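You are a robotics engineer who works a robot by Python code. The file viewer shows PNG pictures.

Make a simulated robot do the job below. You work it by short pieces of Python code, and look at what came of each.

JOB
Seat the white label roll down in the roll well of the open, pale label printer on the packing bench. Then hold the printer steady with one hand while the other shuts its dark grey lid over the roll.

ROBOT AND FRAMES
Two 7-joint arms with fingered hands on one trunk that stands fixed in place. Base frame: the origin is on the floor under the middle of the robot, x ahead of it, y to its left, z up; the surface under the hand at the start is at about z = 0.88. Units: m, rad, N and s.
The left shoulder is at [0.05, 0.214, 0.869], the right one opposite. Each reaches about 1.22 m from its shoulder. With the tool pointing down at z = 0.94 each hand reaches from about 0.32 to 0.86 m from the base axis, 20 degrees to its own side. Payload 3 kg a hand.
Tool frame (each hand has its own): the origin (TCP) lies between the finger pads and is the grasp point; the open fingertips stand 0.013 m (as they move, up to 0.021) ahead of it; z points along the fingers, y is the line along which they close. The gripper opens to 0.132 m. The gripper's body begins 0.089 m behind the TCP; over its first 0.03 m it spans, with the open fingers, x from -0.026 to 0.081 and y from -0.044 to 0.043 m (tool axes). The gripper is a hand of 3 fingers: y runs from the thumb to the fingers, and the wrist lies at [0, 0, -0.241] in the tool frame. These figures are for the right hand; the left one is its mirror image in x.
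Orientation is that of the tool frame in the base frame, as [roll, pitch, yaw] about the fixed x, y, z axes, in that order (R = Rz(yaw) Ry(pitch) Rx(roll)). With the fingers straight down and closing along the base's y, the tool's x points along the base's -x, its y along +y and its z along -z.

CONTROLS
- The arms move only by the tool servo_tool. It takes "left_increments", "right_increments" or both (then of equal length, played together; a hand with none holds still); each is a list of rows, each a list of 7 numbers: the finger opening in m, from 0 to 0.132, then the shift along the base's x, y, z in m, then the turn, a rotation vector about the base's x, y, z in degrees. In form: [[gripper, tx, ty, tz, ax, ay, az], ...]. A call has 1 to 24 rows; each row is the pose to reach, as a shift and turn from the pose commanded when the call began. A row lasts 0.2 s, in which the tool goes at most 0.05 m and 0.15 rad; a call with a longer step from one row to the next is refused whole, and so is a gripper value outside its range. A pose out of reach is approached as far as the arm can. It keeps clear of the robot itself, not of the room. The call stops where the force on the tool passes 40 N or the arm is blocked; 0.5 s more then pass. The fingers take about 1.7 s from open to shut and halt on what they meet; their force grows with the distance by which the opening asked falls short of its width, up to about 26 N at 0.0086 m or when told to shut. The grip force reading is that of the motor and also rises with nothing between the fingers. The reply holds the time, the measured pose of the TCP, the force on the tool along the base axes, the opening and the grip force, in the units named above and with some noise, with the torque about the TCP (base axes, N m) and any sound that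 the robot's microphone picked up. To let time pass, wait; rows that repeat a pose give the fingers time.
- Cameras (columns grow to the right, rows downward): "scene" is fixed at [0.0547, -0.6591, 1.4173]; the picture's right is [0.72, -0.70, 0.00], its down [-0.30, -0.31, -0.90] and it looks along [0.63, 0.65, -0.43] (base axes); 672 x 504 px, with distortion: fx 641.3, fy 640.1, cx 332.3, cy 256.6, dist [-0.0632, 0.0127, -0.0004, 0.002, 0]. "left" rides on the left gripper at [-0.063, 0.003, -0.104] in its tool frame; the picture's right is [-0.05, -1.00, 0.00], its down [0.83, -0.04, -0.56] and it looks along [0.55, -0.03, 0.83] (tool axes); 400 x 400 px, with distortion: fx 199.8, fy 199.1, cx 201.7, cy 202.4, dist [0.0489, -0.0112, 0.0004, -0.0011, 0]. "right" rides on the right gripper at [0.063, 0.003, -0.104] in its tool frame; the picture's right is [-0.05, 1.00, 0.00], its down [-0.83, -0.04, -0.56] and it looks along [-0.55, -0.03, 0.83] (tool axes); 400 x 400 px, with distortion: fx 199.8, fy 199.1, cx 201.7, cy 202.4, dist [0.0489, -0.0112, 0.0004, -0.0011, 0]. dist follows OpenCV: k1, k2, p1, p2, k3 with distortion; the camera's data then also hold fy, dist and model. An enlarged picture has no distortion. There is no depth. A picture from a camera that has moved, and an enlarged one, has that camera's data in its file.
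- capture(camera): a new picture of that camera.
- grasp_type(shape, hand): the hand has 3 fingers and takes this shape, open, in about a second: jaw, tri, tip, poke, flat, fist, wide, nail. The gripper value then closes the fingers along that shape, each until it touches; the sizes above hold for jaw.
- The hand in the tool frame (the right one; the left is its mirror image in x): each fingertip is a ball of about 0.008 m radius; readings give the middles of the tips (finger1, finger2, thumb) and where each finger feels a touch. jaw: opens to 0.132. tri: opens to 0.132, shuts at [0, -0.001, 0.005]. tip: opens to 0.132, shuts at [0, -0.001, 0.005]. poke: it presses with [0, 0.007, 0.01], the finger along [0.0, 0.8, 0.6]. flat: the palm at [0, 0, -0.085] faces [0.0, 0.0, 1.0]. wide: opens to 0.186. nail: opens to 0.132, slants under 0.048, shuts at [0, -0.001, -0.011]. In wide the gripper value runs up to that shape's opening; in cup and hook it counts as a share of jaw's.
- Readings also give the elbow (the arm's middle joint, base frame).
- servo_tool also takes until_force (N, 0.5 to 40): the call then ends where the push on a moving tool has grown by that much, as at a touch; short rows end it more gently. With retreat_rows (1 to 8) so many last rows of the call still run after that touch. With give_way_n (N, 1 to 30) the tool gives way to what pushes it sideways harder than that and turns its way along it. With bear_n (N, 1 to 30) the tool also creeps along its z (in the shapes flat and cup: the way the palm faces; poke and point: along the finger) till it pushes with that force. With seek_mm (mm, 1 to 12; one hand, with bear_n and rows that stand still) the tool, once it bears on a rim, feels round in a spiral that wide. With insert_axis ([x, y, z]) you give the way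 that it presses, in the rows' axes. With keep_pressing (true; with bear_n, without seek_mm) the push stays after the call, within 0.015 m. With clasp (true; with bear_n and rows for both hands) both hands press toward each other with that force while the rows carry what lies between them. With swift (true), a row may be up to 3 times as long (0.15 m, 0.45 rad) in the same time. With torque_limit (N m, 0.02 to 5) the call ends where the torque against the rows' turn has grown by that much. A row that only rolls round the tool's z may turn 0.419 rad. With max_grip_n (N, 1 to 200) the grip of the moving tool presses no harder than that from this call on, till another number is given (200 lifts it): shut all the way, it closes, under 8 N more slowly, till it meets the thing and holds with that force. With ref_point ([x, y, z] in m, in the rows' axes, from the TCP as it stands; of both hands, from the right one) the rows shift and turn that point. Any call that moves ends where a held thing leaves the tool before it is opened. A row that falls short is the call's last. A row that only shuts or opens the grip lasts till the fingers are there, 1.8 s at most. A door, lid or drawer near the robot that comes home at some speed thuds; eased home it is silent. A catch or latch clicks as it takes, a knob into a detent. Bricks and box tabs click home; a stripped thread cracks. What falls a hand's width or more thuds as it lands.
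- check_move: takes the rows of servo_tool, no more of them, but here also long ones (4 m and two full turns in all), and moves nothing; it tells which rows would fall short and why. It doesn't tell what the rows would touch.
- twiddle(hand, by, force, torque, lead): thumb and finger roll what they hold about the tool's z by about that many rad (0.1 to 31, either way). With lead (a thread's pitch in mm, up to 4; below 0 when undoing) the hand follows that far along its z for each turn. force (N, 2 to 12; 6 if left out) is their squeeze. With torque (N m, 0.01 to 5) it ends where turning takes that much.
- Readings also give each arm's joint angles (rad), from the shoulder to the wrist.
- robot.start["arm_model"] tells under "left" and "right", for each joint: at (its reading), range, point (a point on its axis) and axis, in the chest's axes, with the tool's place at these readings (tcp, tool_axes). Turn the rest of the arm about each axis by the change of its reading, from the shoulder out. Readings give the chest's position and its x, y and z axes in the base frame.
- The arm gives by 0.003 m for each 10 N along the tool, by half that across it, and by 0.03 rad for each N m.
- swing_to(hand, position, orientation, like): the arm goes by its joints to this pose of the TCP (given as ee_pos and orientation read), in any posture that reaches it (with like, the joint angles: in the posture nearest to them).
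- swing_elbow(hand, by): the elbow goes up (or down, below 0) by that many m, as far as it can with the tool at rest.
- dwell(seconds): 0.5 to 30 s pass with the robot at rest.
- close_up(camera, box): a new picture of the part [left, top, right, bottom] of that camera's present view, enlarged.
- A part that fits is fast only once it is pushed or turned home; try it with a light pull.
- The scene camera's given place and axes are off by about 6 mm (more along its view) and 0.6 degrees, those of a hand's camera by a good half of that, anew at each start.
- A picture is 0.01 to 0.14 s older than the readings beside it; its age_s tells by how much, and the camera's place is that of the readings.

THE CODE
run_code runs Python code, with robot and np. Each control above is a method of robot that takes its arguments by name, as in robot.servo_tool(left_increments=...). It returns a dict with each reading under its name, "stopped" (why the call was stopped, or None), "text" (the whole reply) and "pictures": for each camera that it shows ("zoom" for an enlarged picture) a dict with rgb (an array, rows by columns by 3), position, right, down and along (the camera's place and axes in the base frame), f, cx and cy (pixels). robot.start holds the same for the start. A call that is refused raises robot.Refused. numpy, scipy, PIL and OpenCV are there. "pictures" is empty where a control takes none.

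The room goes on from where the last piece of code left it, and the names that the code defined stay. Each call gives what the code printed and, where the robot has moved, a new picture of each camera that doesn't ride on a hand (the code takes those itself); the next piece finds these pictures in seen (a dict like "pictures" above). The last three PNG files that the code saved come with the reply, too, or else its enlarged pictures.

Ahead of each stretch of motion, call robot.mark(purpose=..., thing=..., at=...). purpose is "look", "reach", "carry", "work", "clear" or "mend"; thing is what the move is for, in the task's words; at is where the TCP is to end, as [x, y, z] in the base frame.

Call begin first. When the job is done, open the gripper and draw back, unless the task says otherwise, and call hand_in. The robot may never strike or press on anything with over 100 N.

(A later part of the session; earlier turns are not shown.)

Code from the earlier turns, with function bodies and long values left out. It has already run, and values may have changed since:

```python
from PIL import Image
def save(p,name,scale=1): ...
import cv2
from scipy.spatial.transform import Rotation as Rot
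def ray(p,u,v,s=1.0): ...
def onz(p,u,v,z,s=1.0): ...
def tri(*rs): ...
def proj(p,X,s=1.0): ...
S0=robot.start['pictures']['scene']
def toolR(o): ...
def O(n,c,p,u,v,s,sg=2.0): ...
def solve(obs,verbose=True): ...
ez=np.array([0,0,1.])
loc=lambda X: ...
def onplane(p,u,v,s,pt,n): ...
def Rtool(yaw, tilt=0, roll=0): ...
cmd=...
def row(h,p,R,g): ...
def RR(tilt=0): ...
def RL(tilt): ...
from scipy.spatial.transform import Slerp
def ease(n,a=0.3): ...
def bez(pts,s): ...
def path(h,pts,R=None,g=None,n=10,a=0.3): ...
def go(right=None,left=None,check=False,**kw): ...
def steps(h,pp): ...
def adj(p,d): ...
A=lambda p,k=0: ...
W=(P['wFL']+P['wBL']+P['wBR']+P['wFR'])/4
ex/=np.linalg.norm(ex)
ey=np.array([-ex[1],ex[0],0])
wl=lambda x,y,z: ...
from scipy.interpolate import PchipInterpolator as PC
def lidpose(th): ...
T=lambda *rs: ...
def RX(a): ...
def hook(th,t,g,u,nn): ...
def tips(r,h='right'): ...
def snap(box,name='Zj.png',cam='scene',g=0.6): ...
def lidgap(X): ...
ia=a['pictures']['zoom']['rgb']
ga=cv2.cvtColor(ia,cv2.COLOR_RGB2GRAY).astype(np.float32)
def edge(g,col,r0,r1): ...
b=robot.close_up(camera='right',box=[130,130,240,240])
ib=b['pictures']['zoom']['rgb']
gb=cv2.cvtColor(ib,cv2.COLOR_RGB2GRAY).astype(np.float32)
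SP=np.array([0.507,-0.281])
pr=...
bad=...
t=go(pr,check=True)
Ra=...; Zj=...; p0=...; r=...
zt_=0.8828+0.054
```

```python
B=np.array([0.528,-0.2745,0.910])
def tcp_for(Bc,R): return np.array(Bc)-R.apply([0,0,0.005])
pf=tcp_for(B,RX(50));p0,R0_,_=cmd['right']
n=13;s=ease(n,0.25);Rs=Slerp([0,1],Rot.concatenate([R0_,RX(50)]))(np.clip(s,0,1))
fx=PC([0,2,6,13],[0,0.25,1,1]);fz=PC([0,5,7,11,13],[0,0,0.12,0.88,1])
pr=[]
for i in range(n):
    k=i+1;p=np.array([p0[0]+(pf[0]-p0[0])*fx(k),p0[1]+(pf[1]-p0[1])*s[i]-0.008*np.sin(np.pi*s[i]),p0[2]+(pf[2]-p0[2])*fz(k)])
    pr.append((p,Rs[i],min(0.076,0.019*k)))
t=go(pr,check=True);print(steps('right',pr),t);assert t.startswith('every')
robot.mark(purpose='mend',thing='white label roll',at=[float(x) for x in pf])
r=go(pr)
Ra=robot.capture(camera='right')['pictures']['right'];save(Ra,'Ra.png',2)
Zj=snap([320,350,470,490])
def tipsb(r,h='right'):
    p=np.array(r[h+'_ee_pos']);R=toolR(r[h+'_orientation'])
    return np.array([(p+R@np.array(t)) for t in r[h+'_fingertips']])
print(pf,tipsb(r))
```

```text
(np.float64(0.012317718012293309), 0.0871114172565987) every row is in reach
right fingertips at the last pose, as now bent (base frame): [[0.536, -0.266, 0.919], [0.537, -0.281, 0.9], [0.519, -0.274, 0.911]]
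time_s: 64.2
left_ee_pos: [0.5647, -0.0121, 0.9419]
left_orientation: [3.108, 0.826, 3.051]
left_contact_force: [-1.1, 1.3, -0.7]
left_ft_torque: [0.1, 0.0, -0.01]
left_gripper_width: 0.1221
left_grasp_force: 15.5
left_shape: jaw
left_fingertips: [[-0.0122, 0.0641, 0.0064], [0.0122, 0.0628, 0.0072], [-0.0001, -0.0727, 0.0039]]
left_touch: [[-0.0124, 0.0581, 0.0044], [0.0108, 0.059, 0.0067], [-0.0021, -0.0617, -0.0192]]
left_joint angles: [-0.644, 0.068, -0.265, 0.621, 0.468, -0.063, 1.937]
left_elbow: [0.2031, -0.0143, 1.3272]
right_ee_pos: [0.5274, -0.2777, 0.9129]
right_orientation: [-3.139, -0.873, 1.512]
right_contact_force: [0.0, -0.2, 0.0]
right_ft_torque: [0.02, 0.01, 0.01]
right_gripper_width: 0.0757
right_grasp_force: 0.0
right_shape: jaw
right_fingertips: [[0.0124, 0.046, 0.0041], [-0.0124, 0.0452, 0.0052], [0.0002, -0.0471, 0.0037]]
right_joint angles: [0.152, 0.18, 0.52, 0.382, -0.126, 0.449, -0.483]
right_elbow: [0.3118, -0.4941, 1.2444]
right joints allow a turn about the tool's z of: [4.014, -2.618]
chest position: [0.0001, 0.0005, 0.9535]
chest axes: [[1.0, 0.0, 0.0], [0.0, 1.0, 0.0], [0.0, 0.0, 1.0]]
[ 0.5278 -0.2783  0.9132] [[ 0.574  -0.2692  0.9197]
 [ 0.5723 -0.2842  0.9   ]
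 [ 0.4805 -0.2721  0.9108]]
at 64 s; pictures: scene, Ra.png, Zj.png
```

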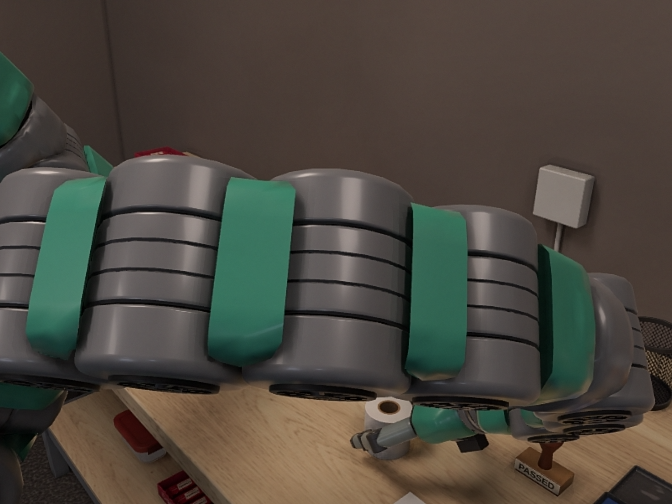

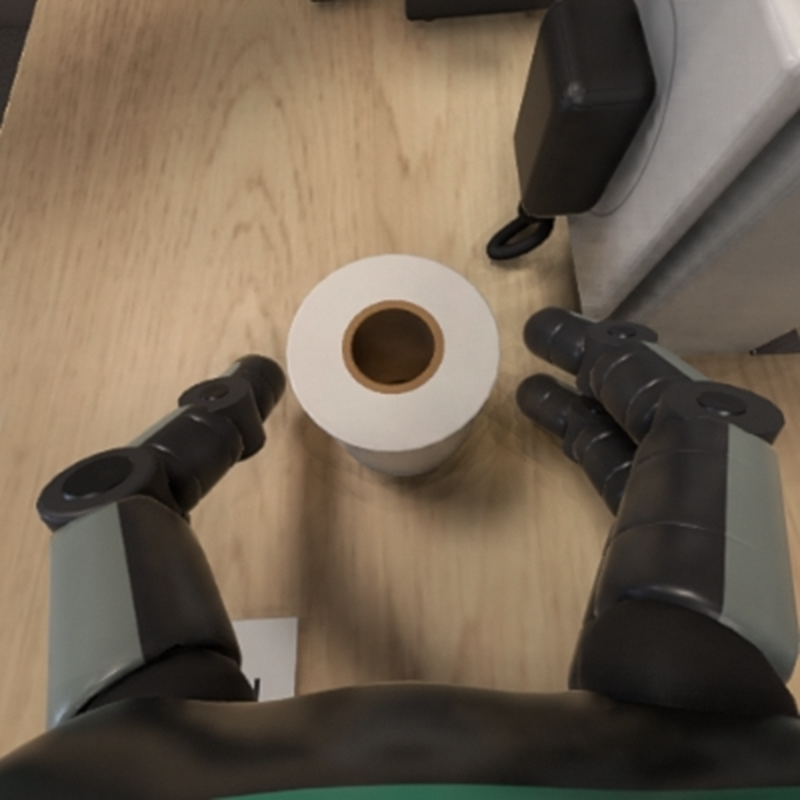

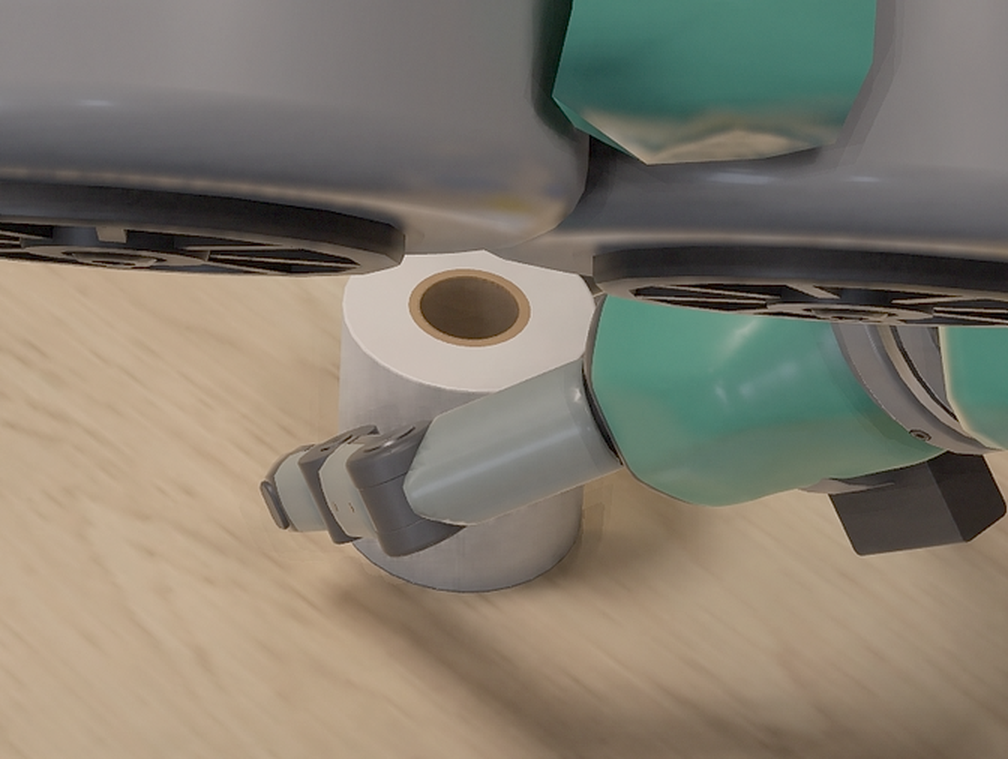

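```python
r=go([(cmd['right'][0],cmd['right'][1],0.0)],max_grip_n=14)
assert 0.045<r['right_gripper_width']<0.058
B2=np.array([0.482,-0.302,0.9145])
n=17;s=ease(n,0.22);Bs=bez([B,B+[-0.002,0,0.04],B2+[0,0,0.045],B2],ease(n,0.15))
sr=np.r_[0,0,ease(n-3,0.2),1][:n]
pr=[(tcp_for(Bs[i],RX(50-90*sr[i])),RX(50-90*sr[i]),0.0) for i in range(n)]
a=np.radians(90*sr);low=Bs[:,2]-(0.027*np.abs(np.cos(a))+0.0276*np.abs(np.sin(a)))-0.8828
print(np.round(low,3),steps('right',pr));t=go(pr,check=True);print(t)
if t.startswith('every') and low.min()>0.001 and steps('right',pr)[1]<0.15:
    robot.mark(purpose='mend',thing='white label roll',at=[float(x) for x in pr[-1][0]])
    r=go(pr);print(tipsb(r))
Ra=robot.capture(camera='right')['pictures']['right'];save(Ra,'Ra.png',2)
Zj=snap([290,370,450,504])
```

```text
time_s: 66.1
left_ee_pos: [0.5647, -0.0121, 0.9419]
left_orientation: [3.108, 0.826, 3.051]
left_contact_force: [-1.1, -0.1, 0.7]
left_mean force: [-1.1, 0.35, 0.16]
left_ft_torque: [0.07, -0.05, -0.04]
left_gripper_width: 0.1221
left_grasp_force: 15.1
left_shape: jaw
left_fingertips: [[-0.0122, 0.0641, 0.0064], [0.0122, 0.0628, 0.0072], [-0.0001, -0.0727, 0.0039]]
left_touch: [[-0.0123, 0.058, 0.0048], [0.0108, 0.0577, 0.0065], [-0.002, -0.0619, -0.019]]
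left_joint angles: [-0.644, 0.068, -0.267, 0.621, 0.468, -0.063, 1.937]
left_elbow: [0.2031, -0.0143, 1.3272]
right_ee_pos: [0.5276, -0.2777, 0.913]
right_orientation: [-3.138, -0.872, 1.51]
right_contact_force: [0.4, -0.6, 0.4]
right_mean force: [0.14, -0.15, -0.06]
right_ft_torque: [-0.01, -0.04, 0.04]
right_gripper_width: 0.0494
right_grasp_force: 14.0
right_shape: jaw
right_fingertips: [[0.0117, 0.0322, 0.0061], [-0.0118, 0.0328, 0.0046], [-0.0011, -0.0342, 0.0044]]
right_touch: [[0.0102, 0.0259, 0.0038], [-0.0111, 0.0276, 0.0052], [0.0009, -0.0274, 0.0037]]
right_joint angles: [0.154, 0.18, 0.518, 0.382, -0.126, 0.447, -0.482]
right_elbow: [0.3118, -0.4941, 1.2444]
right joints allow a turn about the tool's z of: [4.014, -2.618]
chest position: [0.0001, 0.0005, 0.9535]
chest axes: [[1.0, 0.0, 0.0], [0.0, 1.0, 0.0], [0.0, 0.0, 1.0]]
[0.002 0.006 0.011 0.015 0.017 0.019 0.021 0.022 0.023 0.023 0.021 0.019
 0.016 0.013 0.009 0.005 0.004] (np.float64(0.00655051986907137), 0.13683729206440298)
right hand would fall short: row 15 (row 15: the arm would meet the other arm; short by 0.006 m and 0.07 rad; another posture of the arm reaches the last pose)
right fingertips at the last pose, as now bent (base frame): [[0.514, -0.294, 0.907], [0.514, -0.312, 0.923], [0.448, -0.299, 0.916]]
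at 66 s; pictures: scene, Ra.png, Zj.png
```

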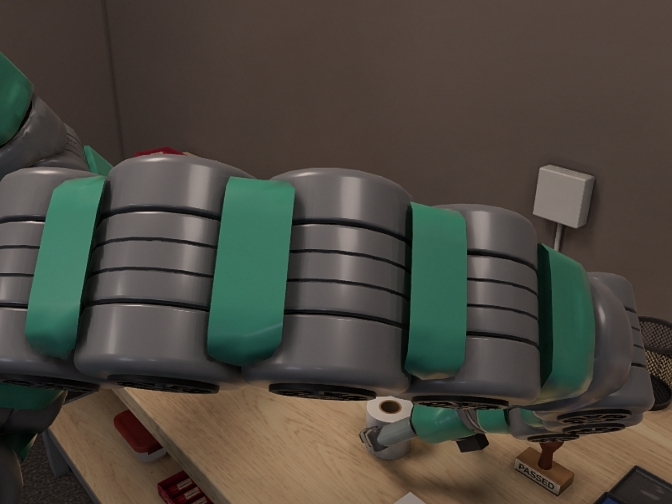

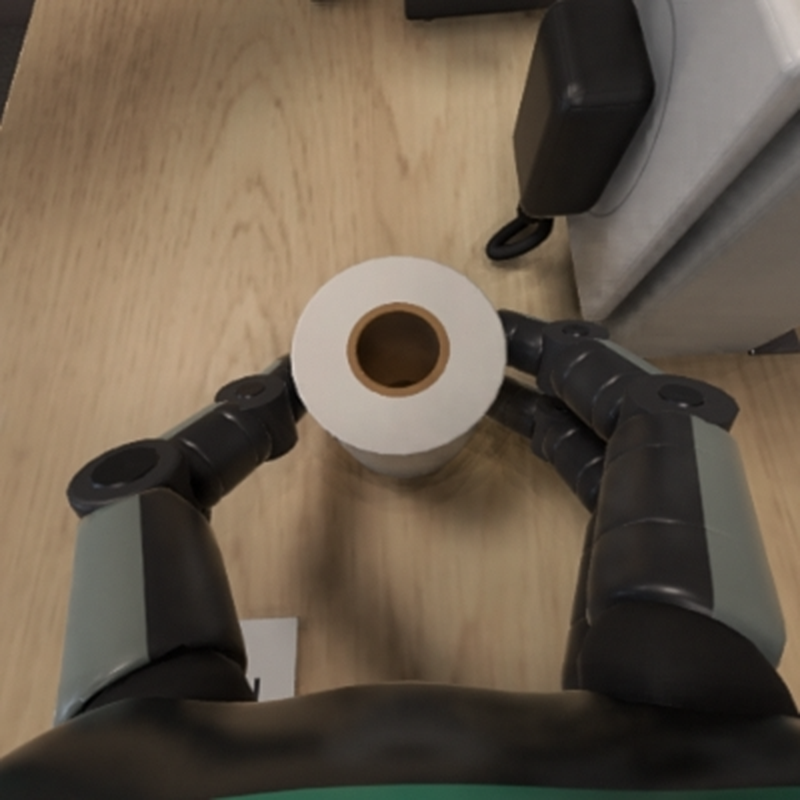

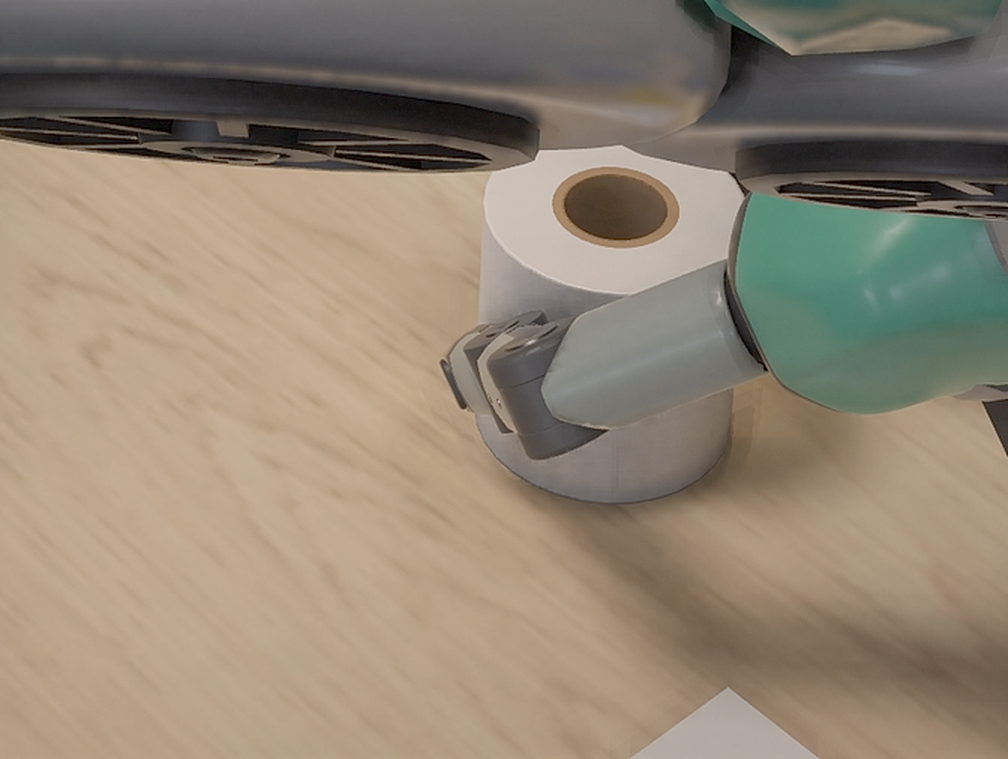

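```python
for B2 in (np.array([0.522,-0.335,0.9145]),np.array([0.522,-0.35,0.9145])):
    n=17;Bs=bez([B,B+[-0.002,0,0.04],B2+[0,0,0.045],B2],ease(n,0.15))
    pr=[(tcp_for(Bs[i],RX(50-90*sr[i])),RX(50-90*sr[i]),0.0) for i in range(n)]
    low=Bs[:,2]-(0.027*np.abs(np.cos(a))+0.0276*np.abs(np.sin(a)))-0.8828
    t=go(pr+[(tcp_for(B2-[0,0,0.008],RX(-43)),RX(-43),0.0)],check=True);print(B2,t,low.min())
    if t.startswith('every'): break
if t.startswith('every') and low.min()>0.001 and steps('right',pr)[1]<0.15:
    robot.mark(purpose='mend',thing='white label roll',at=[float(x) for x in pr[-1][0]])
    r=go(pr);print(tipsb(r))
    Ra=robot.capture(camera='right')['pictures']['right'];save(Ra,'Ra.png',2)
    Zj=snap([360,370,520,504])
```

```text
[ 0.522  -0.335   0.9145] every row is in reach
right fingertips at the last pose, as now bent (base frame): [[0.554, -0.327, 0.899], [0.554, -0.345, 0.915], [0.488, -0.332, 0.907]] 0.0015894400644418383
time_s: 70.6
left_ee_pos: [0.5646, -0.0121, 0.942]
left_orientation: [3.107, 0.824, 3.052]
left_contact_force: [-1.4, -0.2, -0.1]
left_ft_torque: [0.11, 0.0, 0.0]
left_gripper_width: 0.1223
left_grasp_force: 15.2
left_shape: jaw
left_fingertips: [[-0.0122, 0.0641, 0.0064], [0.0122, 0.0628, 0.0072], [-0.0001, -0.0727, 0.0039]]
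left_touch: [[-0.0122, 0.0579, 0.0041], [0.0107, 0.058, 0.0065], [-0.0018, -0.0622, -0.0195]]
left_joint angles: [-0.646, 0.068, -0.267, 0.621, 0.468, -0.063, 1.937]
left_elbow: [0.2031, -0.0143, 1.3272]
right_ee_pos: [0.5232, -0.3314, 0.9179]
right_orientation: [3.141, 0.698, 1.517]
right_contact_force: [0.5, -0.5, -1.1]
right_ft_torque: [0.0, 0.0, -0.01]
right_gripper_width: 0.0494
right_grasp_force: 14.2
right_shape: jaw
right_fingertips: [[0.0117, 0.031, 0.0043], [-0.0118, 0.0328, 0.0046], [-0.0011, -0.0342, 0.0044]]
right_touch: [[0.0091, 0.0256, 0.0042], [-0.0111, 0.0273, 0.005], [0.0, -0.0282, 0.0038]]
right_joint angles: [-0.038, 0.145, -0.246, 0.482, -0.281, 0.316, 0.457]
right_elbow: [0.3726, -0.0926, 1.3223]
right joints allow a turn about the tool's z of: [0.0, -3.84]
chest position: [0.0001, 0.0005, 0.9535]
chest axes: [[1.0, 0.0, 0.0], [0.0, 1.0, 0.0], [0.0, 0.0, 1.0]]
[[ 0.5545 -0.3269  0.9071]
 [ 0.5553 -0.3451  0.922 ]
 [ 0.4889 -0.3332  0.9152]]
at 71 s; pictures: scene, Ra.png, Zj.png
```

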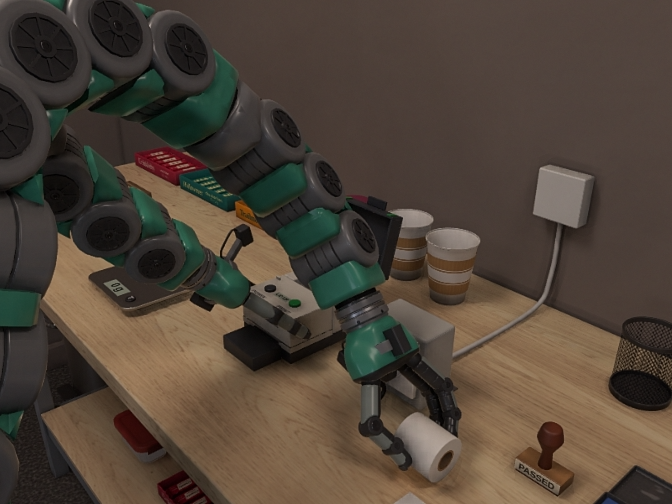

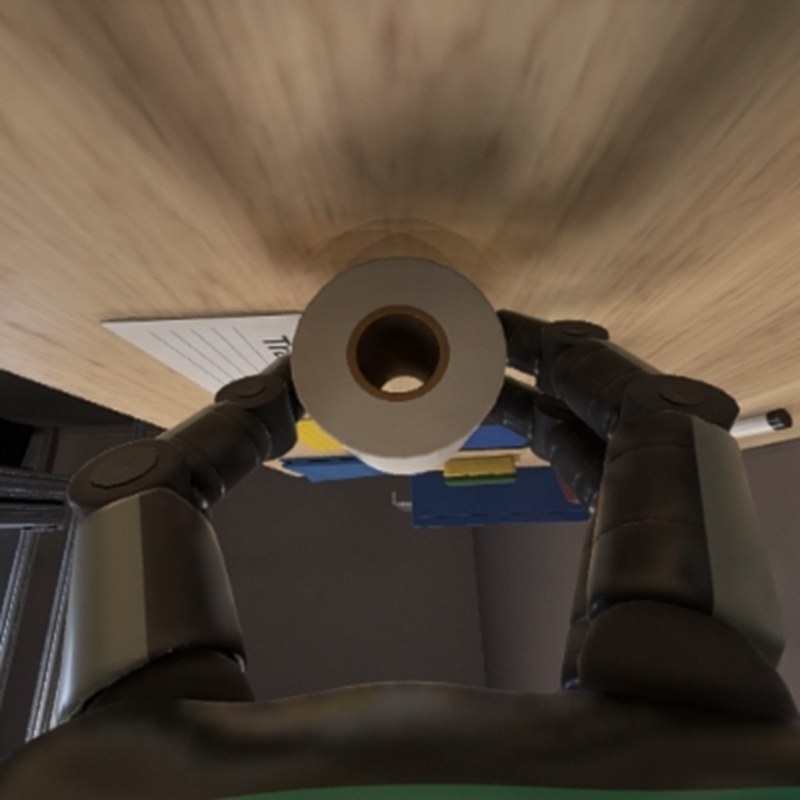

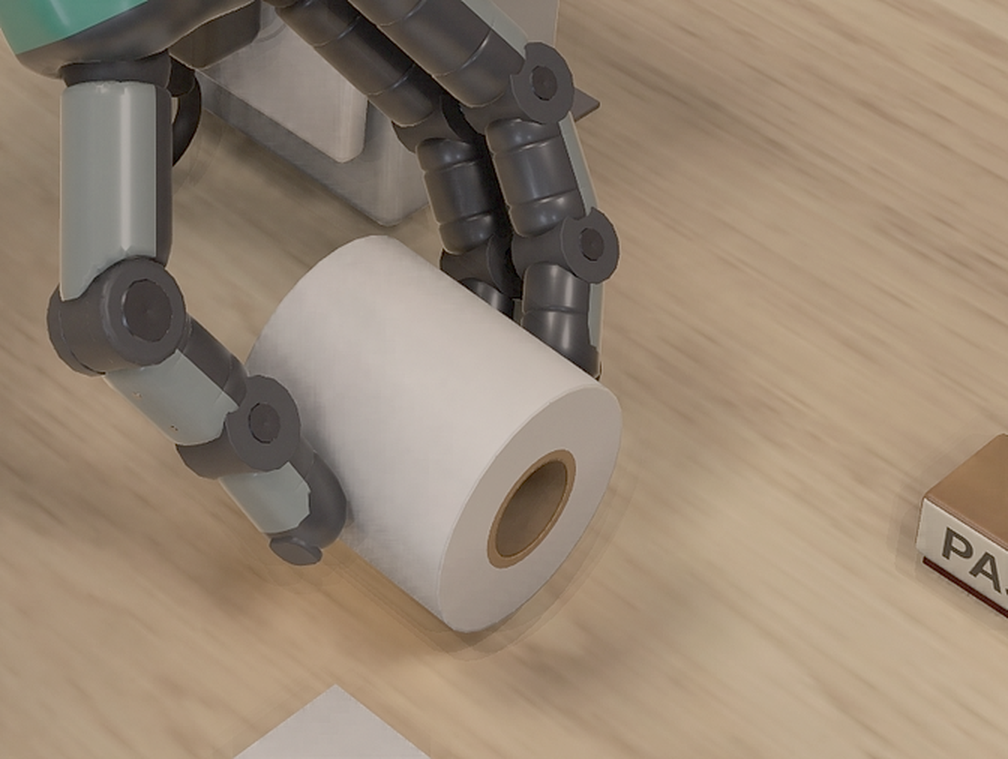

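```python
p0=cmd['right'][0]
r=go([(p0-ez*z,RX(-40),0.0) for z in (0.0015,0.003,0.0042,0.0054,0.0066)],until_force=3)
Bn=np.array(r['right_ee_pos'])+RX(-40).apply([0,0,0.005]);print('roll centre',Bn)
p0=cmd['right'][0];B0=p0+RX(-40).apply([0,0,0.005])
n=9;s=ease(n,0.3)
pr=[(p0,RX(-40),0.057),(p0,RX(-40),0.064)]+[(tcp_for(B0+ez*0.005*si,RX(-40*(1-si))),RX(-40*(1-si)),0.064) for si in s]
t=go(pr,check=True);assert t.startswith('every'),t
r=go(pr);print(tipsb(r))
Ra=robot.capture(camera='right')['pictures']['right'];save(Ra,'Ra.png',2)
Zj=snap([360,370,520,504])
```

```text
time_s: 71.8
left_ee_pos: [0.5646, -0.0121, 0.942]
left_orientation: [3.107, 0.824, 3.052]
left_contact_force: [-2.1, 0.7, 1.1]
left_ft_torque: [0.08, -0.07, -0.01]
left_gripper_width: 0.1223
left_grasp_force: 14.9
left_shape: jaw
left_fingertips: [[-0.0122, 0.0641, 0.0064], [0.0122, 0.0628, 0.0072], [-0.0001, -0.0727, 0.0039]]
left_touch: [[-0.0122, 0.0576, 0.0053], [0.0105, 0.058, 0.0074], [-0.0021, -0.0619, -0.0184]]
left_joint angles: [-0.646, 0.068, -0.267, 0.621, 0.468, -0.063, 1.937]
left_elbow: [0.2031, -0.0143, 1.3272]
right_ee_pos: [0.5224, -0.3309, 0.9136]
right_orientation: [3.141, 0.696, 1.517]
right_contact_force: [-0.1, -0.4, -1.1]
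right_ft_torque: [0.0, 0.0, 0.02]
right_gripper_width: 0.0494
right_grasp_force: 14.3
right_shape: jaw
right_fingertips: [[0.0117, 0.031, 0.0043], [-0.0118, 0.0328, 0.0046], [-0.0011, -0.0342, 0.0044]]
right_touch: [[0.0101, 0.0257, 0.0046], [-0.011, 0.0271, 0.005], [0.0005, -0.0283, 0.0041]]
right_joint angles: [-0.038, 0.148, -0.248, 0.485, -0.278, 0.311, 0.463]
right_elbow: [0.3714, -0.0915, 1.316]
right joints allow a turn about the tool's z of: [0.0, -3.84]
chest position: [0.0001, 0.0005, 0.9535]
chest axes: [[1.0, 0.0, 0.0], [0.0, 1.0, 0.0], [0.0, 0.0, 1.0]]
roll centre [ 0.5222 -0.3341  0.9098]
time_s: 75.1
left_ee_pos: [0.5645, -0.0121, 0.942]
left_orientation: [3.107, 0.824, 3.052]
left_contact_force: [-1.7, 0.2, 0.0]
left_ft_torque: [0.17, -0.03, 0.0]
left_gripper_width: 0.1223
left_grasp_force: 15.0
left_shape: jaw
left_fingertips: [[-0.0122, 0.0641, 0.0064], [0.0122, 0.0628, 0.0072], [-0.0001, -0.0727, 0.0039]]
left_touch: [[-0.0123, 0.0586, 0.0052], [0.0107, 0.0581, 0.0068], [-0.0022, -0.0619, -0.0186]]
left_joint angles: [-0.646, 0.068, -0.267, 0.621, 0.468, -0.063, 1.937]
left_elbow: [0.2031, -0.0143, 1.3272]
right_ee_pos: [0.5222, -0.3337, 0.9188]
right_orientation: [-3.14, 0.002, 1.514]
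right_contact_force: [0.8, -0.2, 0.4]
right_ft_torque: [0.0, 0.0, 0.02]
right_gripper_width: 0.0639
right_grasp_force: 0.0
right_shape: jaw
right_fingertips: [[0.012, 0.0406, 0.0044], [-0.011, 0.0404, 0.0045], [-0.0002, -0.0409, 0.0041]]
right_joint angles: [0.126, 0.112, 0.168, 0.461, -0.386, 0.326, 0.042]
right_elbow: [0.3362, -0.328, 1.3709]
right joints allow a turn about the tool's z of: [3.665, -3.316]
chest position: [0.0001, 0.0005, 0.9535]
chest axes: [[1.0, 0.0, 0.0], [0.0, 1.0, 0.0], [0.0, 0.0, 1.0]]
[[ 0.5634 -0.324   0.9143]
 [ 0.5619 -0.347   0.9143]
 [ 0.4813 -0.3316  0.9148]]
at 75 s; pictures: scene, Ra.png, Zj.png
```

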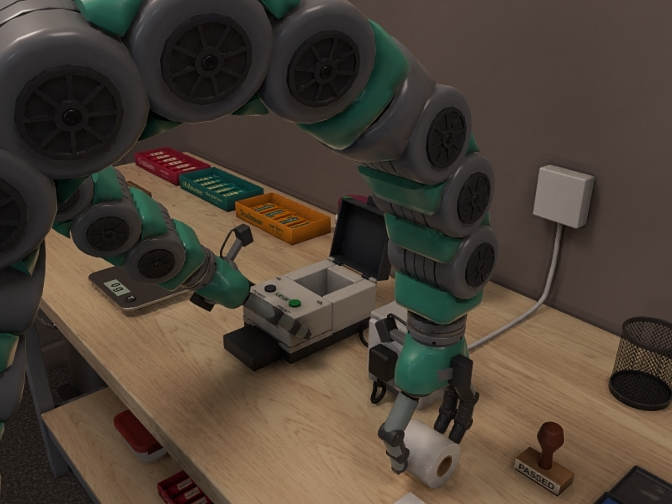

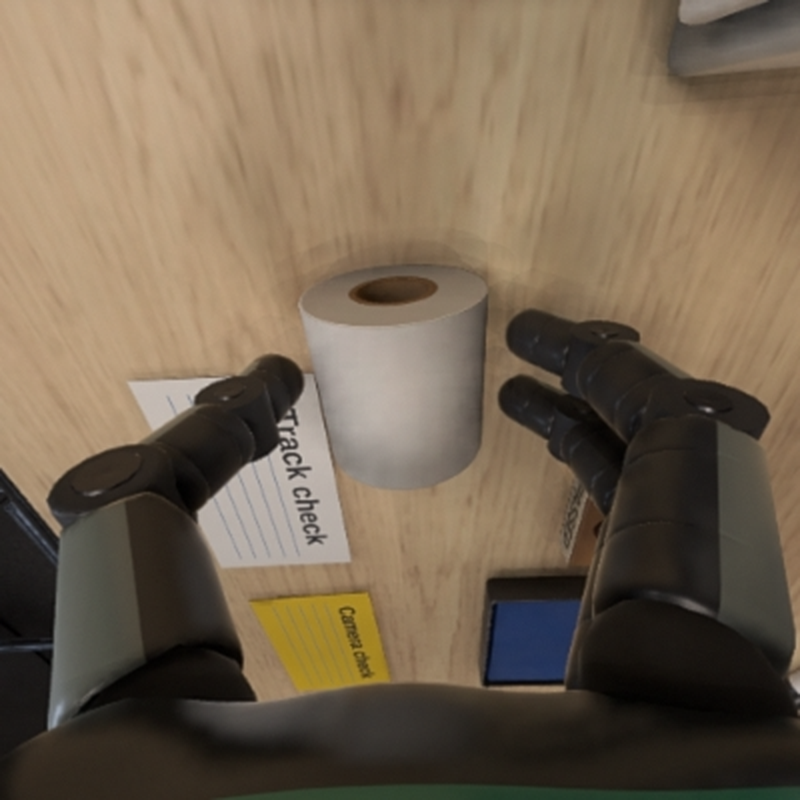

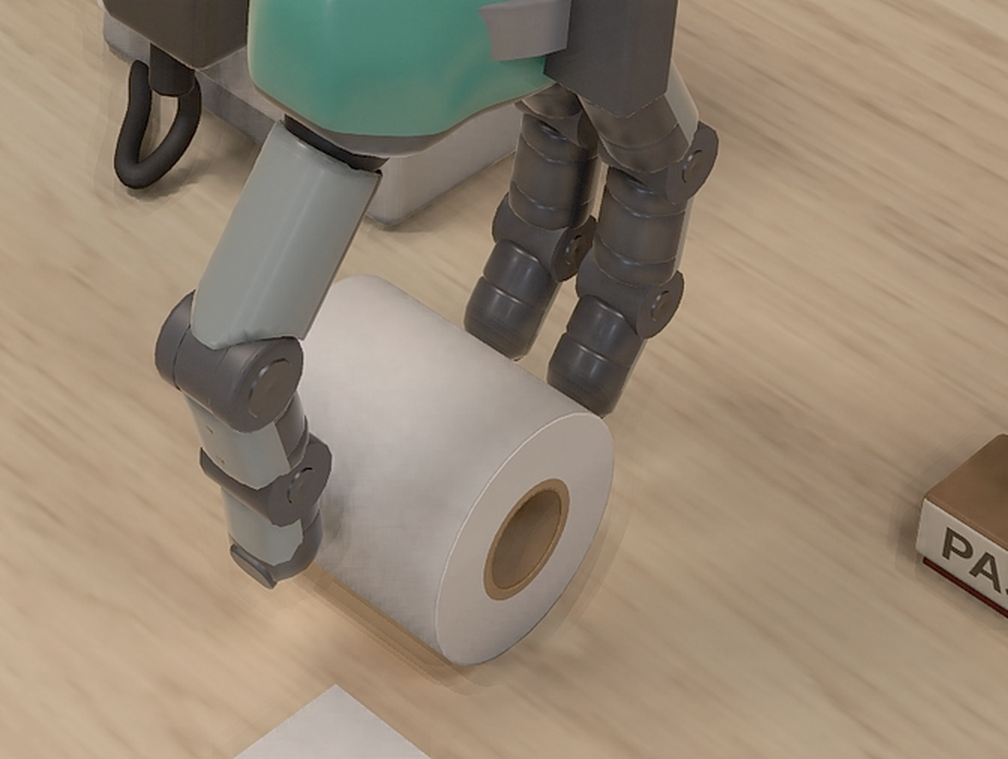

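```python
r=go([(cmd['right'][0],cmd['right'][1],0.0)],max_grip_n=12)
assert 0.045<r['right_gripper_width']<0.058
Rg=robot.capture(camera='right')['pictures']['right']
p0=cmd['right'][0]
pr=path('right',[[p0[0],p0[1],1.07],[0.55,-0.27,1.08],[0.665,-0.06,1.10],[0.667,-0.02,1.06],[0.667,-0.02,1.005]],RR(0),0.0,n=19,a=0.25)
bad=False
for q in pr:
    c=q[0];zb=c[2]-0.038
    over=(0.572-0.06<c[0]<0.72 and -0.27-0.035<c[1]<-0.125)
    print(np.round(c[:2],3),round(zb,3),over); bad|=over and zb<0.993 and c[0]>0.535
t=go(pr,check=True);print(steps('right',pr),t)
if t.startswith('every') and not bad:
    robot.mark(purpose='carry',thing='white label roll',at=[0.667,-0.02,0.973])
    r=go(pr)
    Ra=robot.capture(camera='right')['pictures']['right'];save(Ra,'Ra.png',2)
    La=robot.capture(camera='left')['pictures']['left'];save(La,'La.png',2)
    Zj=snap([275,205,375,305])
```

```text
time_s: 76.2
left_ee_pos: [0.5645, -0.0121, 0.942]
left_orientation: [3.107, 0.824, 3.052]
left_contact_force: [-1.6, 0.8, 0.4]
left_mean force: [-1.79, 1.06, 0.04]
left_ft_torque: [0.09, -0.05, 0.01]
left_gripper_width: 0.1223
left_grasp_force: 15.1
left_shape: jaw
left_fingertips: [[-0.0122, 0.0641, 0.0064], [0.0122, 0.0628, 0.0072], [-0.0001, -0.0727, 0.0039]]
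left_touch: [[-0.0118, 0.0575, 0.0048], [0.0109, 0.0578, 0.0074], [-0.0011, -0.0623, -0.0191]]
left_joint angles: [-0.646, 0.068, -0.267, 0.621, 0.468, -0.063, 1.937]
left_elbow: [0.2031, -0.0143, 1.3272]
right_ee_pos: [0.522, -0.3337, 0.919]
right_orientation: [3.142, 0.002, 1.514]
right_contact_force: [-1.6, 0.7, 0.2]
right_mean force: [0.07, -0.12, 0.56]
right_ft_torque: [-0.02, 0.0, 0.01]
right_gripper_width: 0.0504
right_grasp_force: 11.6
right_shape: jaw
right_fingertips: [[0.0117, 0.0332, 0.0049], [-0.0116, 0.0325, 0.005], [0.0001, -0.035, 0.0042]]
right_touch: [[0.0111, 0.0272, 0.0064], [-0.012, 0.0266, 0.0066], [0.0002, -0.0286, 0.006]]
right_joint angles: [0.126, 0.112, 0.166, 0.461, -0.386, 0.326, 0.042]
right_elbow: [0.3339, -0.3267, 1.3685]
right joints allow a turn about the tool's z of: [3.665, -3.316]
chest position: [0.0001, 0.0005, 0.9535]
chest axes: [[1.0, 0.0, 0.0], [0.0, 1.0, 0.0], [0.0, 0.0, 1.0]]
[ 0.522 -0.335] 0.884 False
[ 0.522 -0.335] 0.894 False
[ 0.523 -0.333] 0.913 False
[ 0.525 -0.329] 0.94 False
[ 0.53  -0.317] 0.969 False
[ 0.54  -0.298] 0.993 True
[ 0.551 -0.274] 1.01 True
[ 0.565 -0.247] 1.022 True
[ 0.578 -0.219] 1.03 True
[ 0.592 -0.191] 1.034 True
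[ 0.606 -0.162] 1.037 True
[ 0.62  -0.133] 1.036 True
[ 0.634 -0.104] 1.034 False
[ 0.647 -0.075] 1.028 False
[ 0.658 -0.047] 1.016 False
[ 0.665 -0.028] 0.998 False
[ 0.667 -0.021] 0.981 False
[ 0.667 -0.02 ] 0.971 False
[ 0.667 -0.02 ] 0.967 False
(np.float64(0.03218525880628915), 0.0) every row is in reach
right fingertips at the last pose, as now bent (base frame): [[0.701, -0.009, 1.0], [0.699, -0.033, 1.0], [0.632, -0.017, 1.001]]
at 76 s; pictures: scene
```

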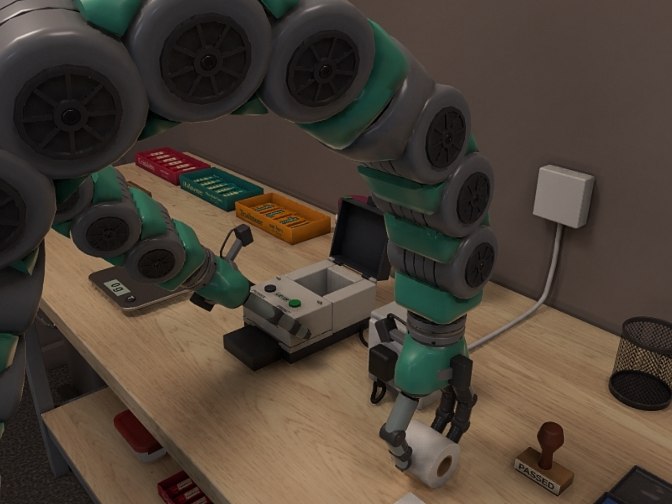

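```python
robot.mark(purpose='carry',thing='white label roll',at=[0.667,-0.02,0.973])
r=go(pr);print(tips(r))
Ra=robot.capture(camera='right')['pictures']['right'];save(Ra,'Ra.png',2)
La=robot.capture(camera='left')['pictures']['left'];save(La,'La.png',2)
Zj=snap([275,205,375,305])
```

```text
time_s: 80.4
left_ee_pos: [0.5644, -0.012, 0.942]
left_orientation: [3.107, 0.825, 3.05]
left_contact_force: [-2.1, 1.0, -1.0]
left_ft_torque: [0.15, -0.05, 0.01]
left_gripper_width: 0.1223
left_grasp_force: 14.8
left_shape: jaw
left_fingertips: [[-0.0122, 0.0641, 0.0064], [0.0122, 0.0628, 0.0072], [-0.0001, -0.0727, 0.0039]]
left_touch: [[-0.0113, 0.0586, 0.0053], [0.0112, 0.0579, 0.0072], [-0.0022, -0.0625, -0.0192]]
left_joint angles: [-0.646, 0.068, -0.267, 0.621, 0.468, -0.063, 1.937]
left_elbow: [0.2004, -0.0125, 1.3311]
right_ee_pos: [0.6678, -0.0205, 1.0067]
right_orientation: [3.142, 0.002, 1.514]
right_contact_force: [-0.4, -0.3, -2.1]
right_ft_torque: [0.0, 0.0, -0.05]
right_gripper_width: 0.0483
right_grasp_force: 11.7
right_shape: jaw
right_fingertips: [[0.0122, 0.0324, 0.0052], [-0.0114, 0.0331, 0.0057], [0.0004, -0.0332, 0.0044]]
right_touch: [[0.011, 0.0266, 0.0071], [-0.0124, 0.027, 0.0066], [-0.0001, -0.0268, 0.0051]]
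right_joint angles: [-0.314, 0.236, 0.005, 0.225, -0.012, 0.513, 0.365]
right_elbow: [0.4304, -0.0899, 1.3559]
right joints allow a turn about the tool's z of: [2.618, -3.316]
chest position: [0.0001, 0.0005, 0.9535]
chest axes: [[1.0, 0.0, 0.0], [0.0, 1.0, 0.0], [0.0, 0.0, 1.0]]
[[ 0.0328  0.0117  0.0459]
 [ 0.0336 -0.0119  0.0454]
 [-0.0328 -0.0002  0.0467]]
at 80 s; pictures: scene, Ra.png, La.png, Zj.png
```

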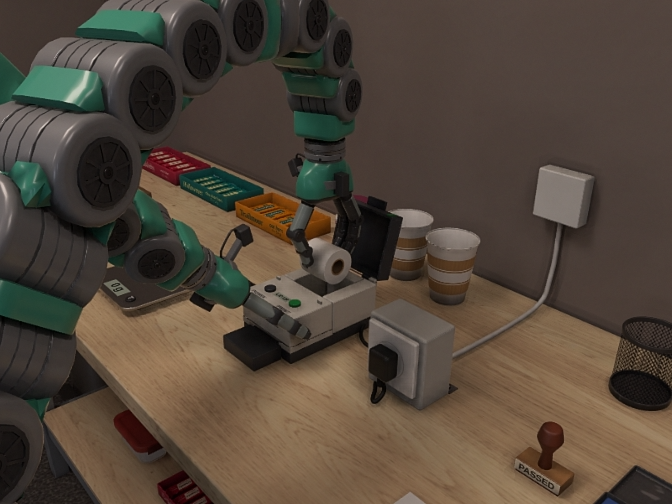

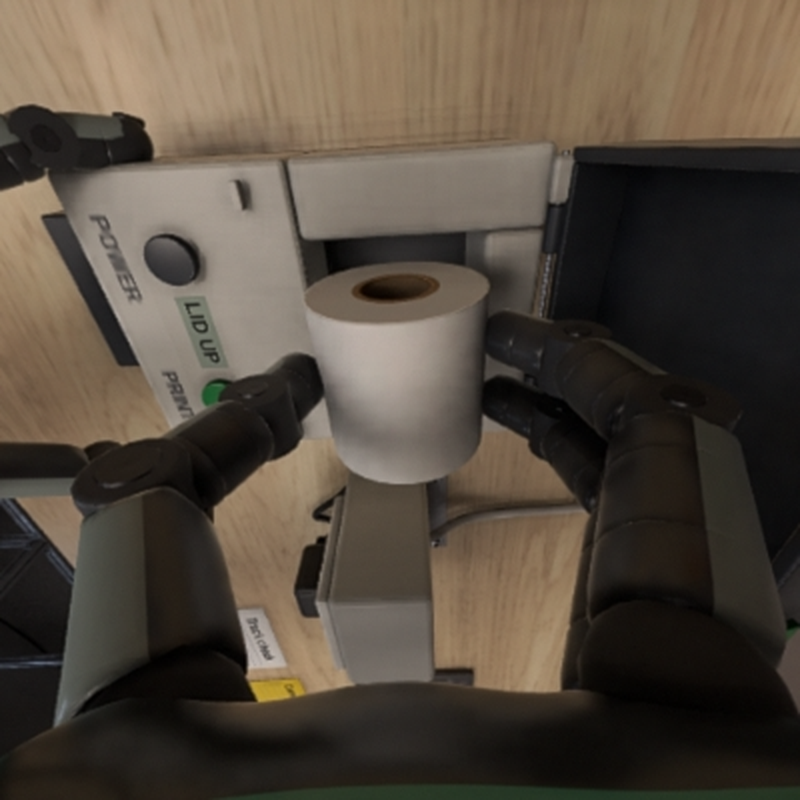

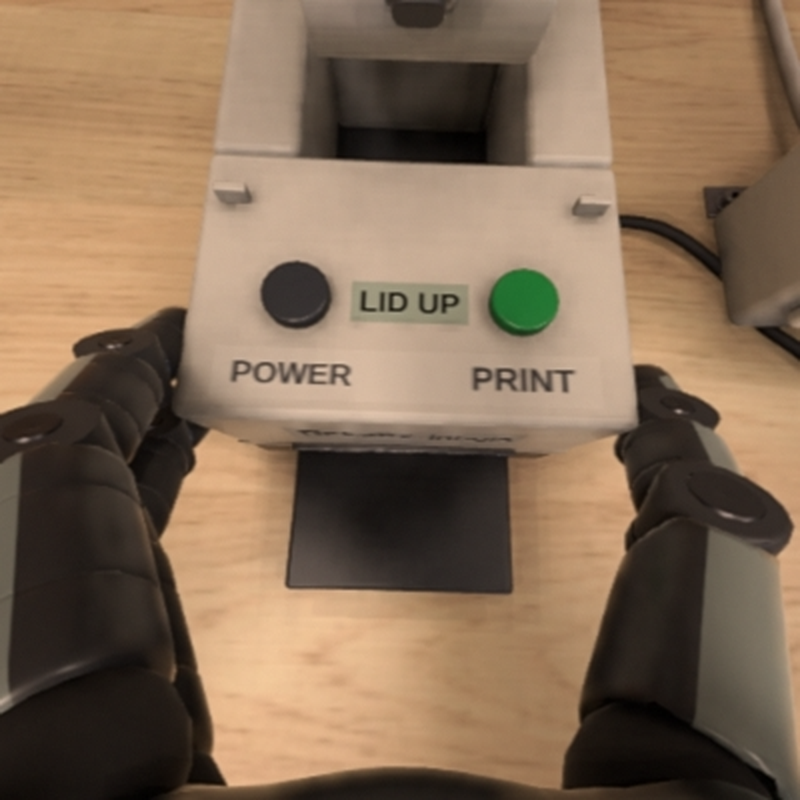

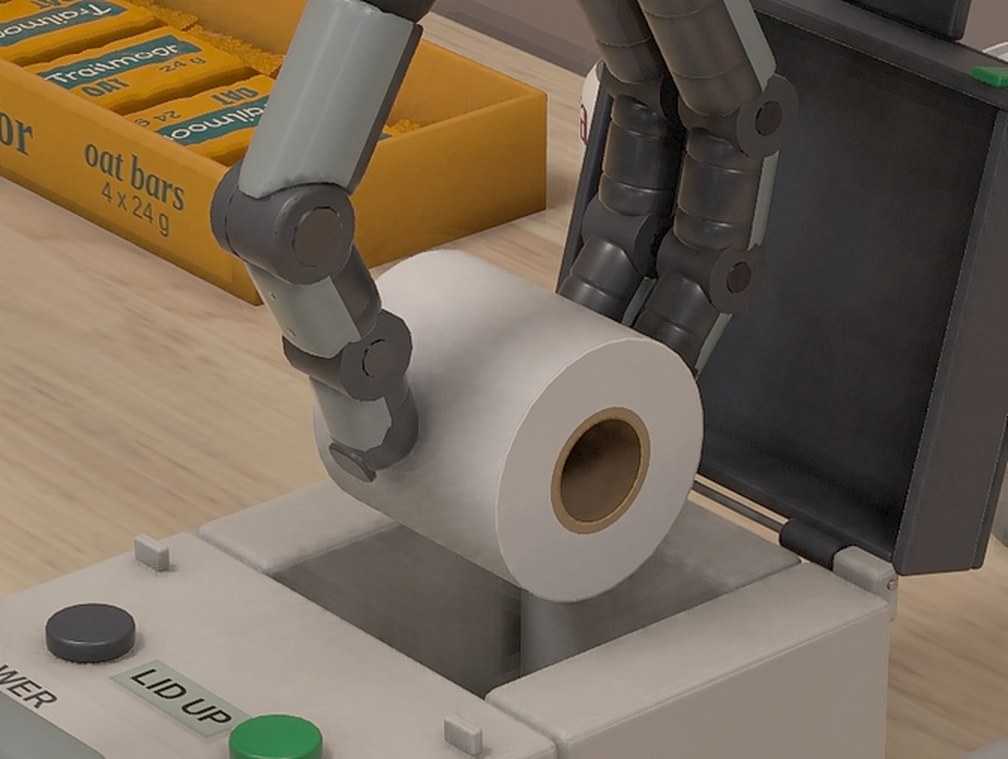

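```python
eR=loc(onplane(A(Zj),602,470,1.5,W,ex));print('right end',eR)
eL=loc(onz(A(Ra,1),396,287,W[2]+eR[2],2));print('left end',eL)
print('wall L',loc(onz(A(Ra,1),304,240,W[2]+0.0007,2)),loc(onz(A(Ra,1),486,231,W[2]+0.0007,2)))
print('L cam',loc(onz(A(La,2),303,157,W[2]+0.0007,2)),loc(onz(A(La,2),530,165,W[2]+0.0007,2)),loc(onz(A(La,2),305,57,W[2]+0.014,2)),loc(onz(A(La,2),535,62,W[2]+0.014,2)))
dy=-(eL[1]+eR[1])/2;print('dy',dy)
if abs(dy)<0.003:
    p0=cmd['right'][0];tgt=p0+ey*dy*0.5-ex*0.0008;tgt[2]=0.9712
    pr=path('right',[tgt],RR(0),0.0,n=8,a=0.25)
    r=go(pr,until_force=4);print(tips(r))
    Ra=robot.capture(camera='right')['pictures']['right'];save(Ra,'Ra.png',2)
    La=robot.capture(camera='left')['pictures']['left'];save(La,'La.png',2)
    Zj=snap([275,215,375,315])
```

```text
right end [ 0.     -0.0308  0.0379]
left end [-0.0001  0.0272  0.0379]
wall L [-0.0343  0.0346  0.0007] [0.0329 0.0342 0.0007]
L cam [-0.0335  0.0332  0.0007] [-0.0336 -0.0353  0.0007] [-0.0141  0.0309  0.014 ] [-0.013  -0.0331  0.014 ]
dy 0.001783028096804272
time_s: 82.3
left_ee_pos: [0.5644, -0.012, 0.942]
left_orientation: [3.107, 0.825, 3.05]
left_contact_force: [-3.2, 0.1, 0.3]
left_ft_torque: [0.14, -0.04, 0.02]
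left_gripper_width: 0.1223
left_grasp_force: 14.8
left_shape: jaw
left_fingertips: [[-0.0122, 0.0641, 0.0064], [0.0122, 0.0628, 0.0072], [-0.0001, -0.0727, 0.0039]]
left_touch: [[-0.0126, 0.0577, 0.0046], [0.0105, 0.0574, 0.0066], [-0.002, -0.0615, -0.0184]]
left_joint angles: [-0.646, 0.068, -0.267, 0.621, 0.468, -0.063, 1.937]
left_elbow: [0.2004, -0.0125, 1.3311]
right_ee_pos: [0.6659, -0.0175, 0.9724]
right_orientation: [3.142, 0.002, 1.514]
right_contact_force: [0.0, 0.4, -1.1]
right_ft_torque: [-0.02, 0.01, -0.03]
right_gripper_width: 0.0482
right_grasp_force: 12.0
right_shape: jaw
right_fingertips: [[0.0122, 0.0324, 0.0052], [-0.0117, 0.0317, 0.0045], [0.0004, -0.0332, 0.0044]]
right_touch: [[0.0097, 0.0268, 0.0069], [-0.0122, 0.0275, 0.007], [0.0008, -0.0273, 0.0062]]
right_joint angles: [-0.314, 0.239, 0.003, 0.248, -0.009, 0.478, 0.368]
right_elbow: [0.4418, -0.0886, 1.3442]
right joints allow a turn about the tool's z of: [2.618, -3.316]
chest position: [0.0001, 0.0005, 0.9535]
chest axes: [[1.0, 0.0, 0.0], [0.0, 1.0, 0.0], [0.0, 0.0, 1.0]]
[[ 0.0307  0.0146  0.0116]
 [ 0.0301 -0.0093  0.0123]
 [-0.0348  0.0027  0.0124]]
at 82 s; pictures: scene, Ra.png, La.png, Zj.png
```

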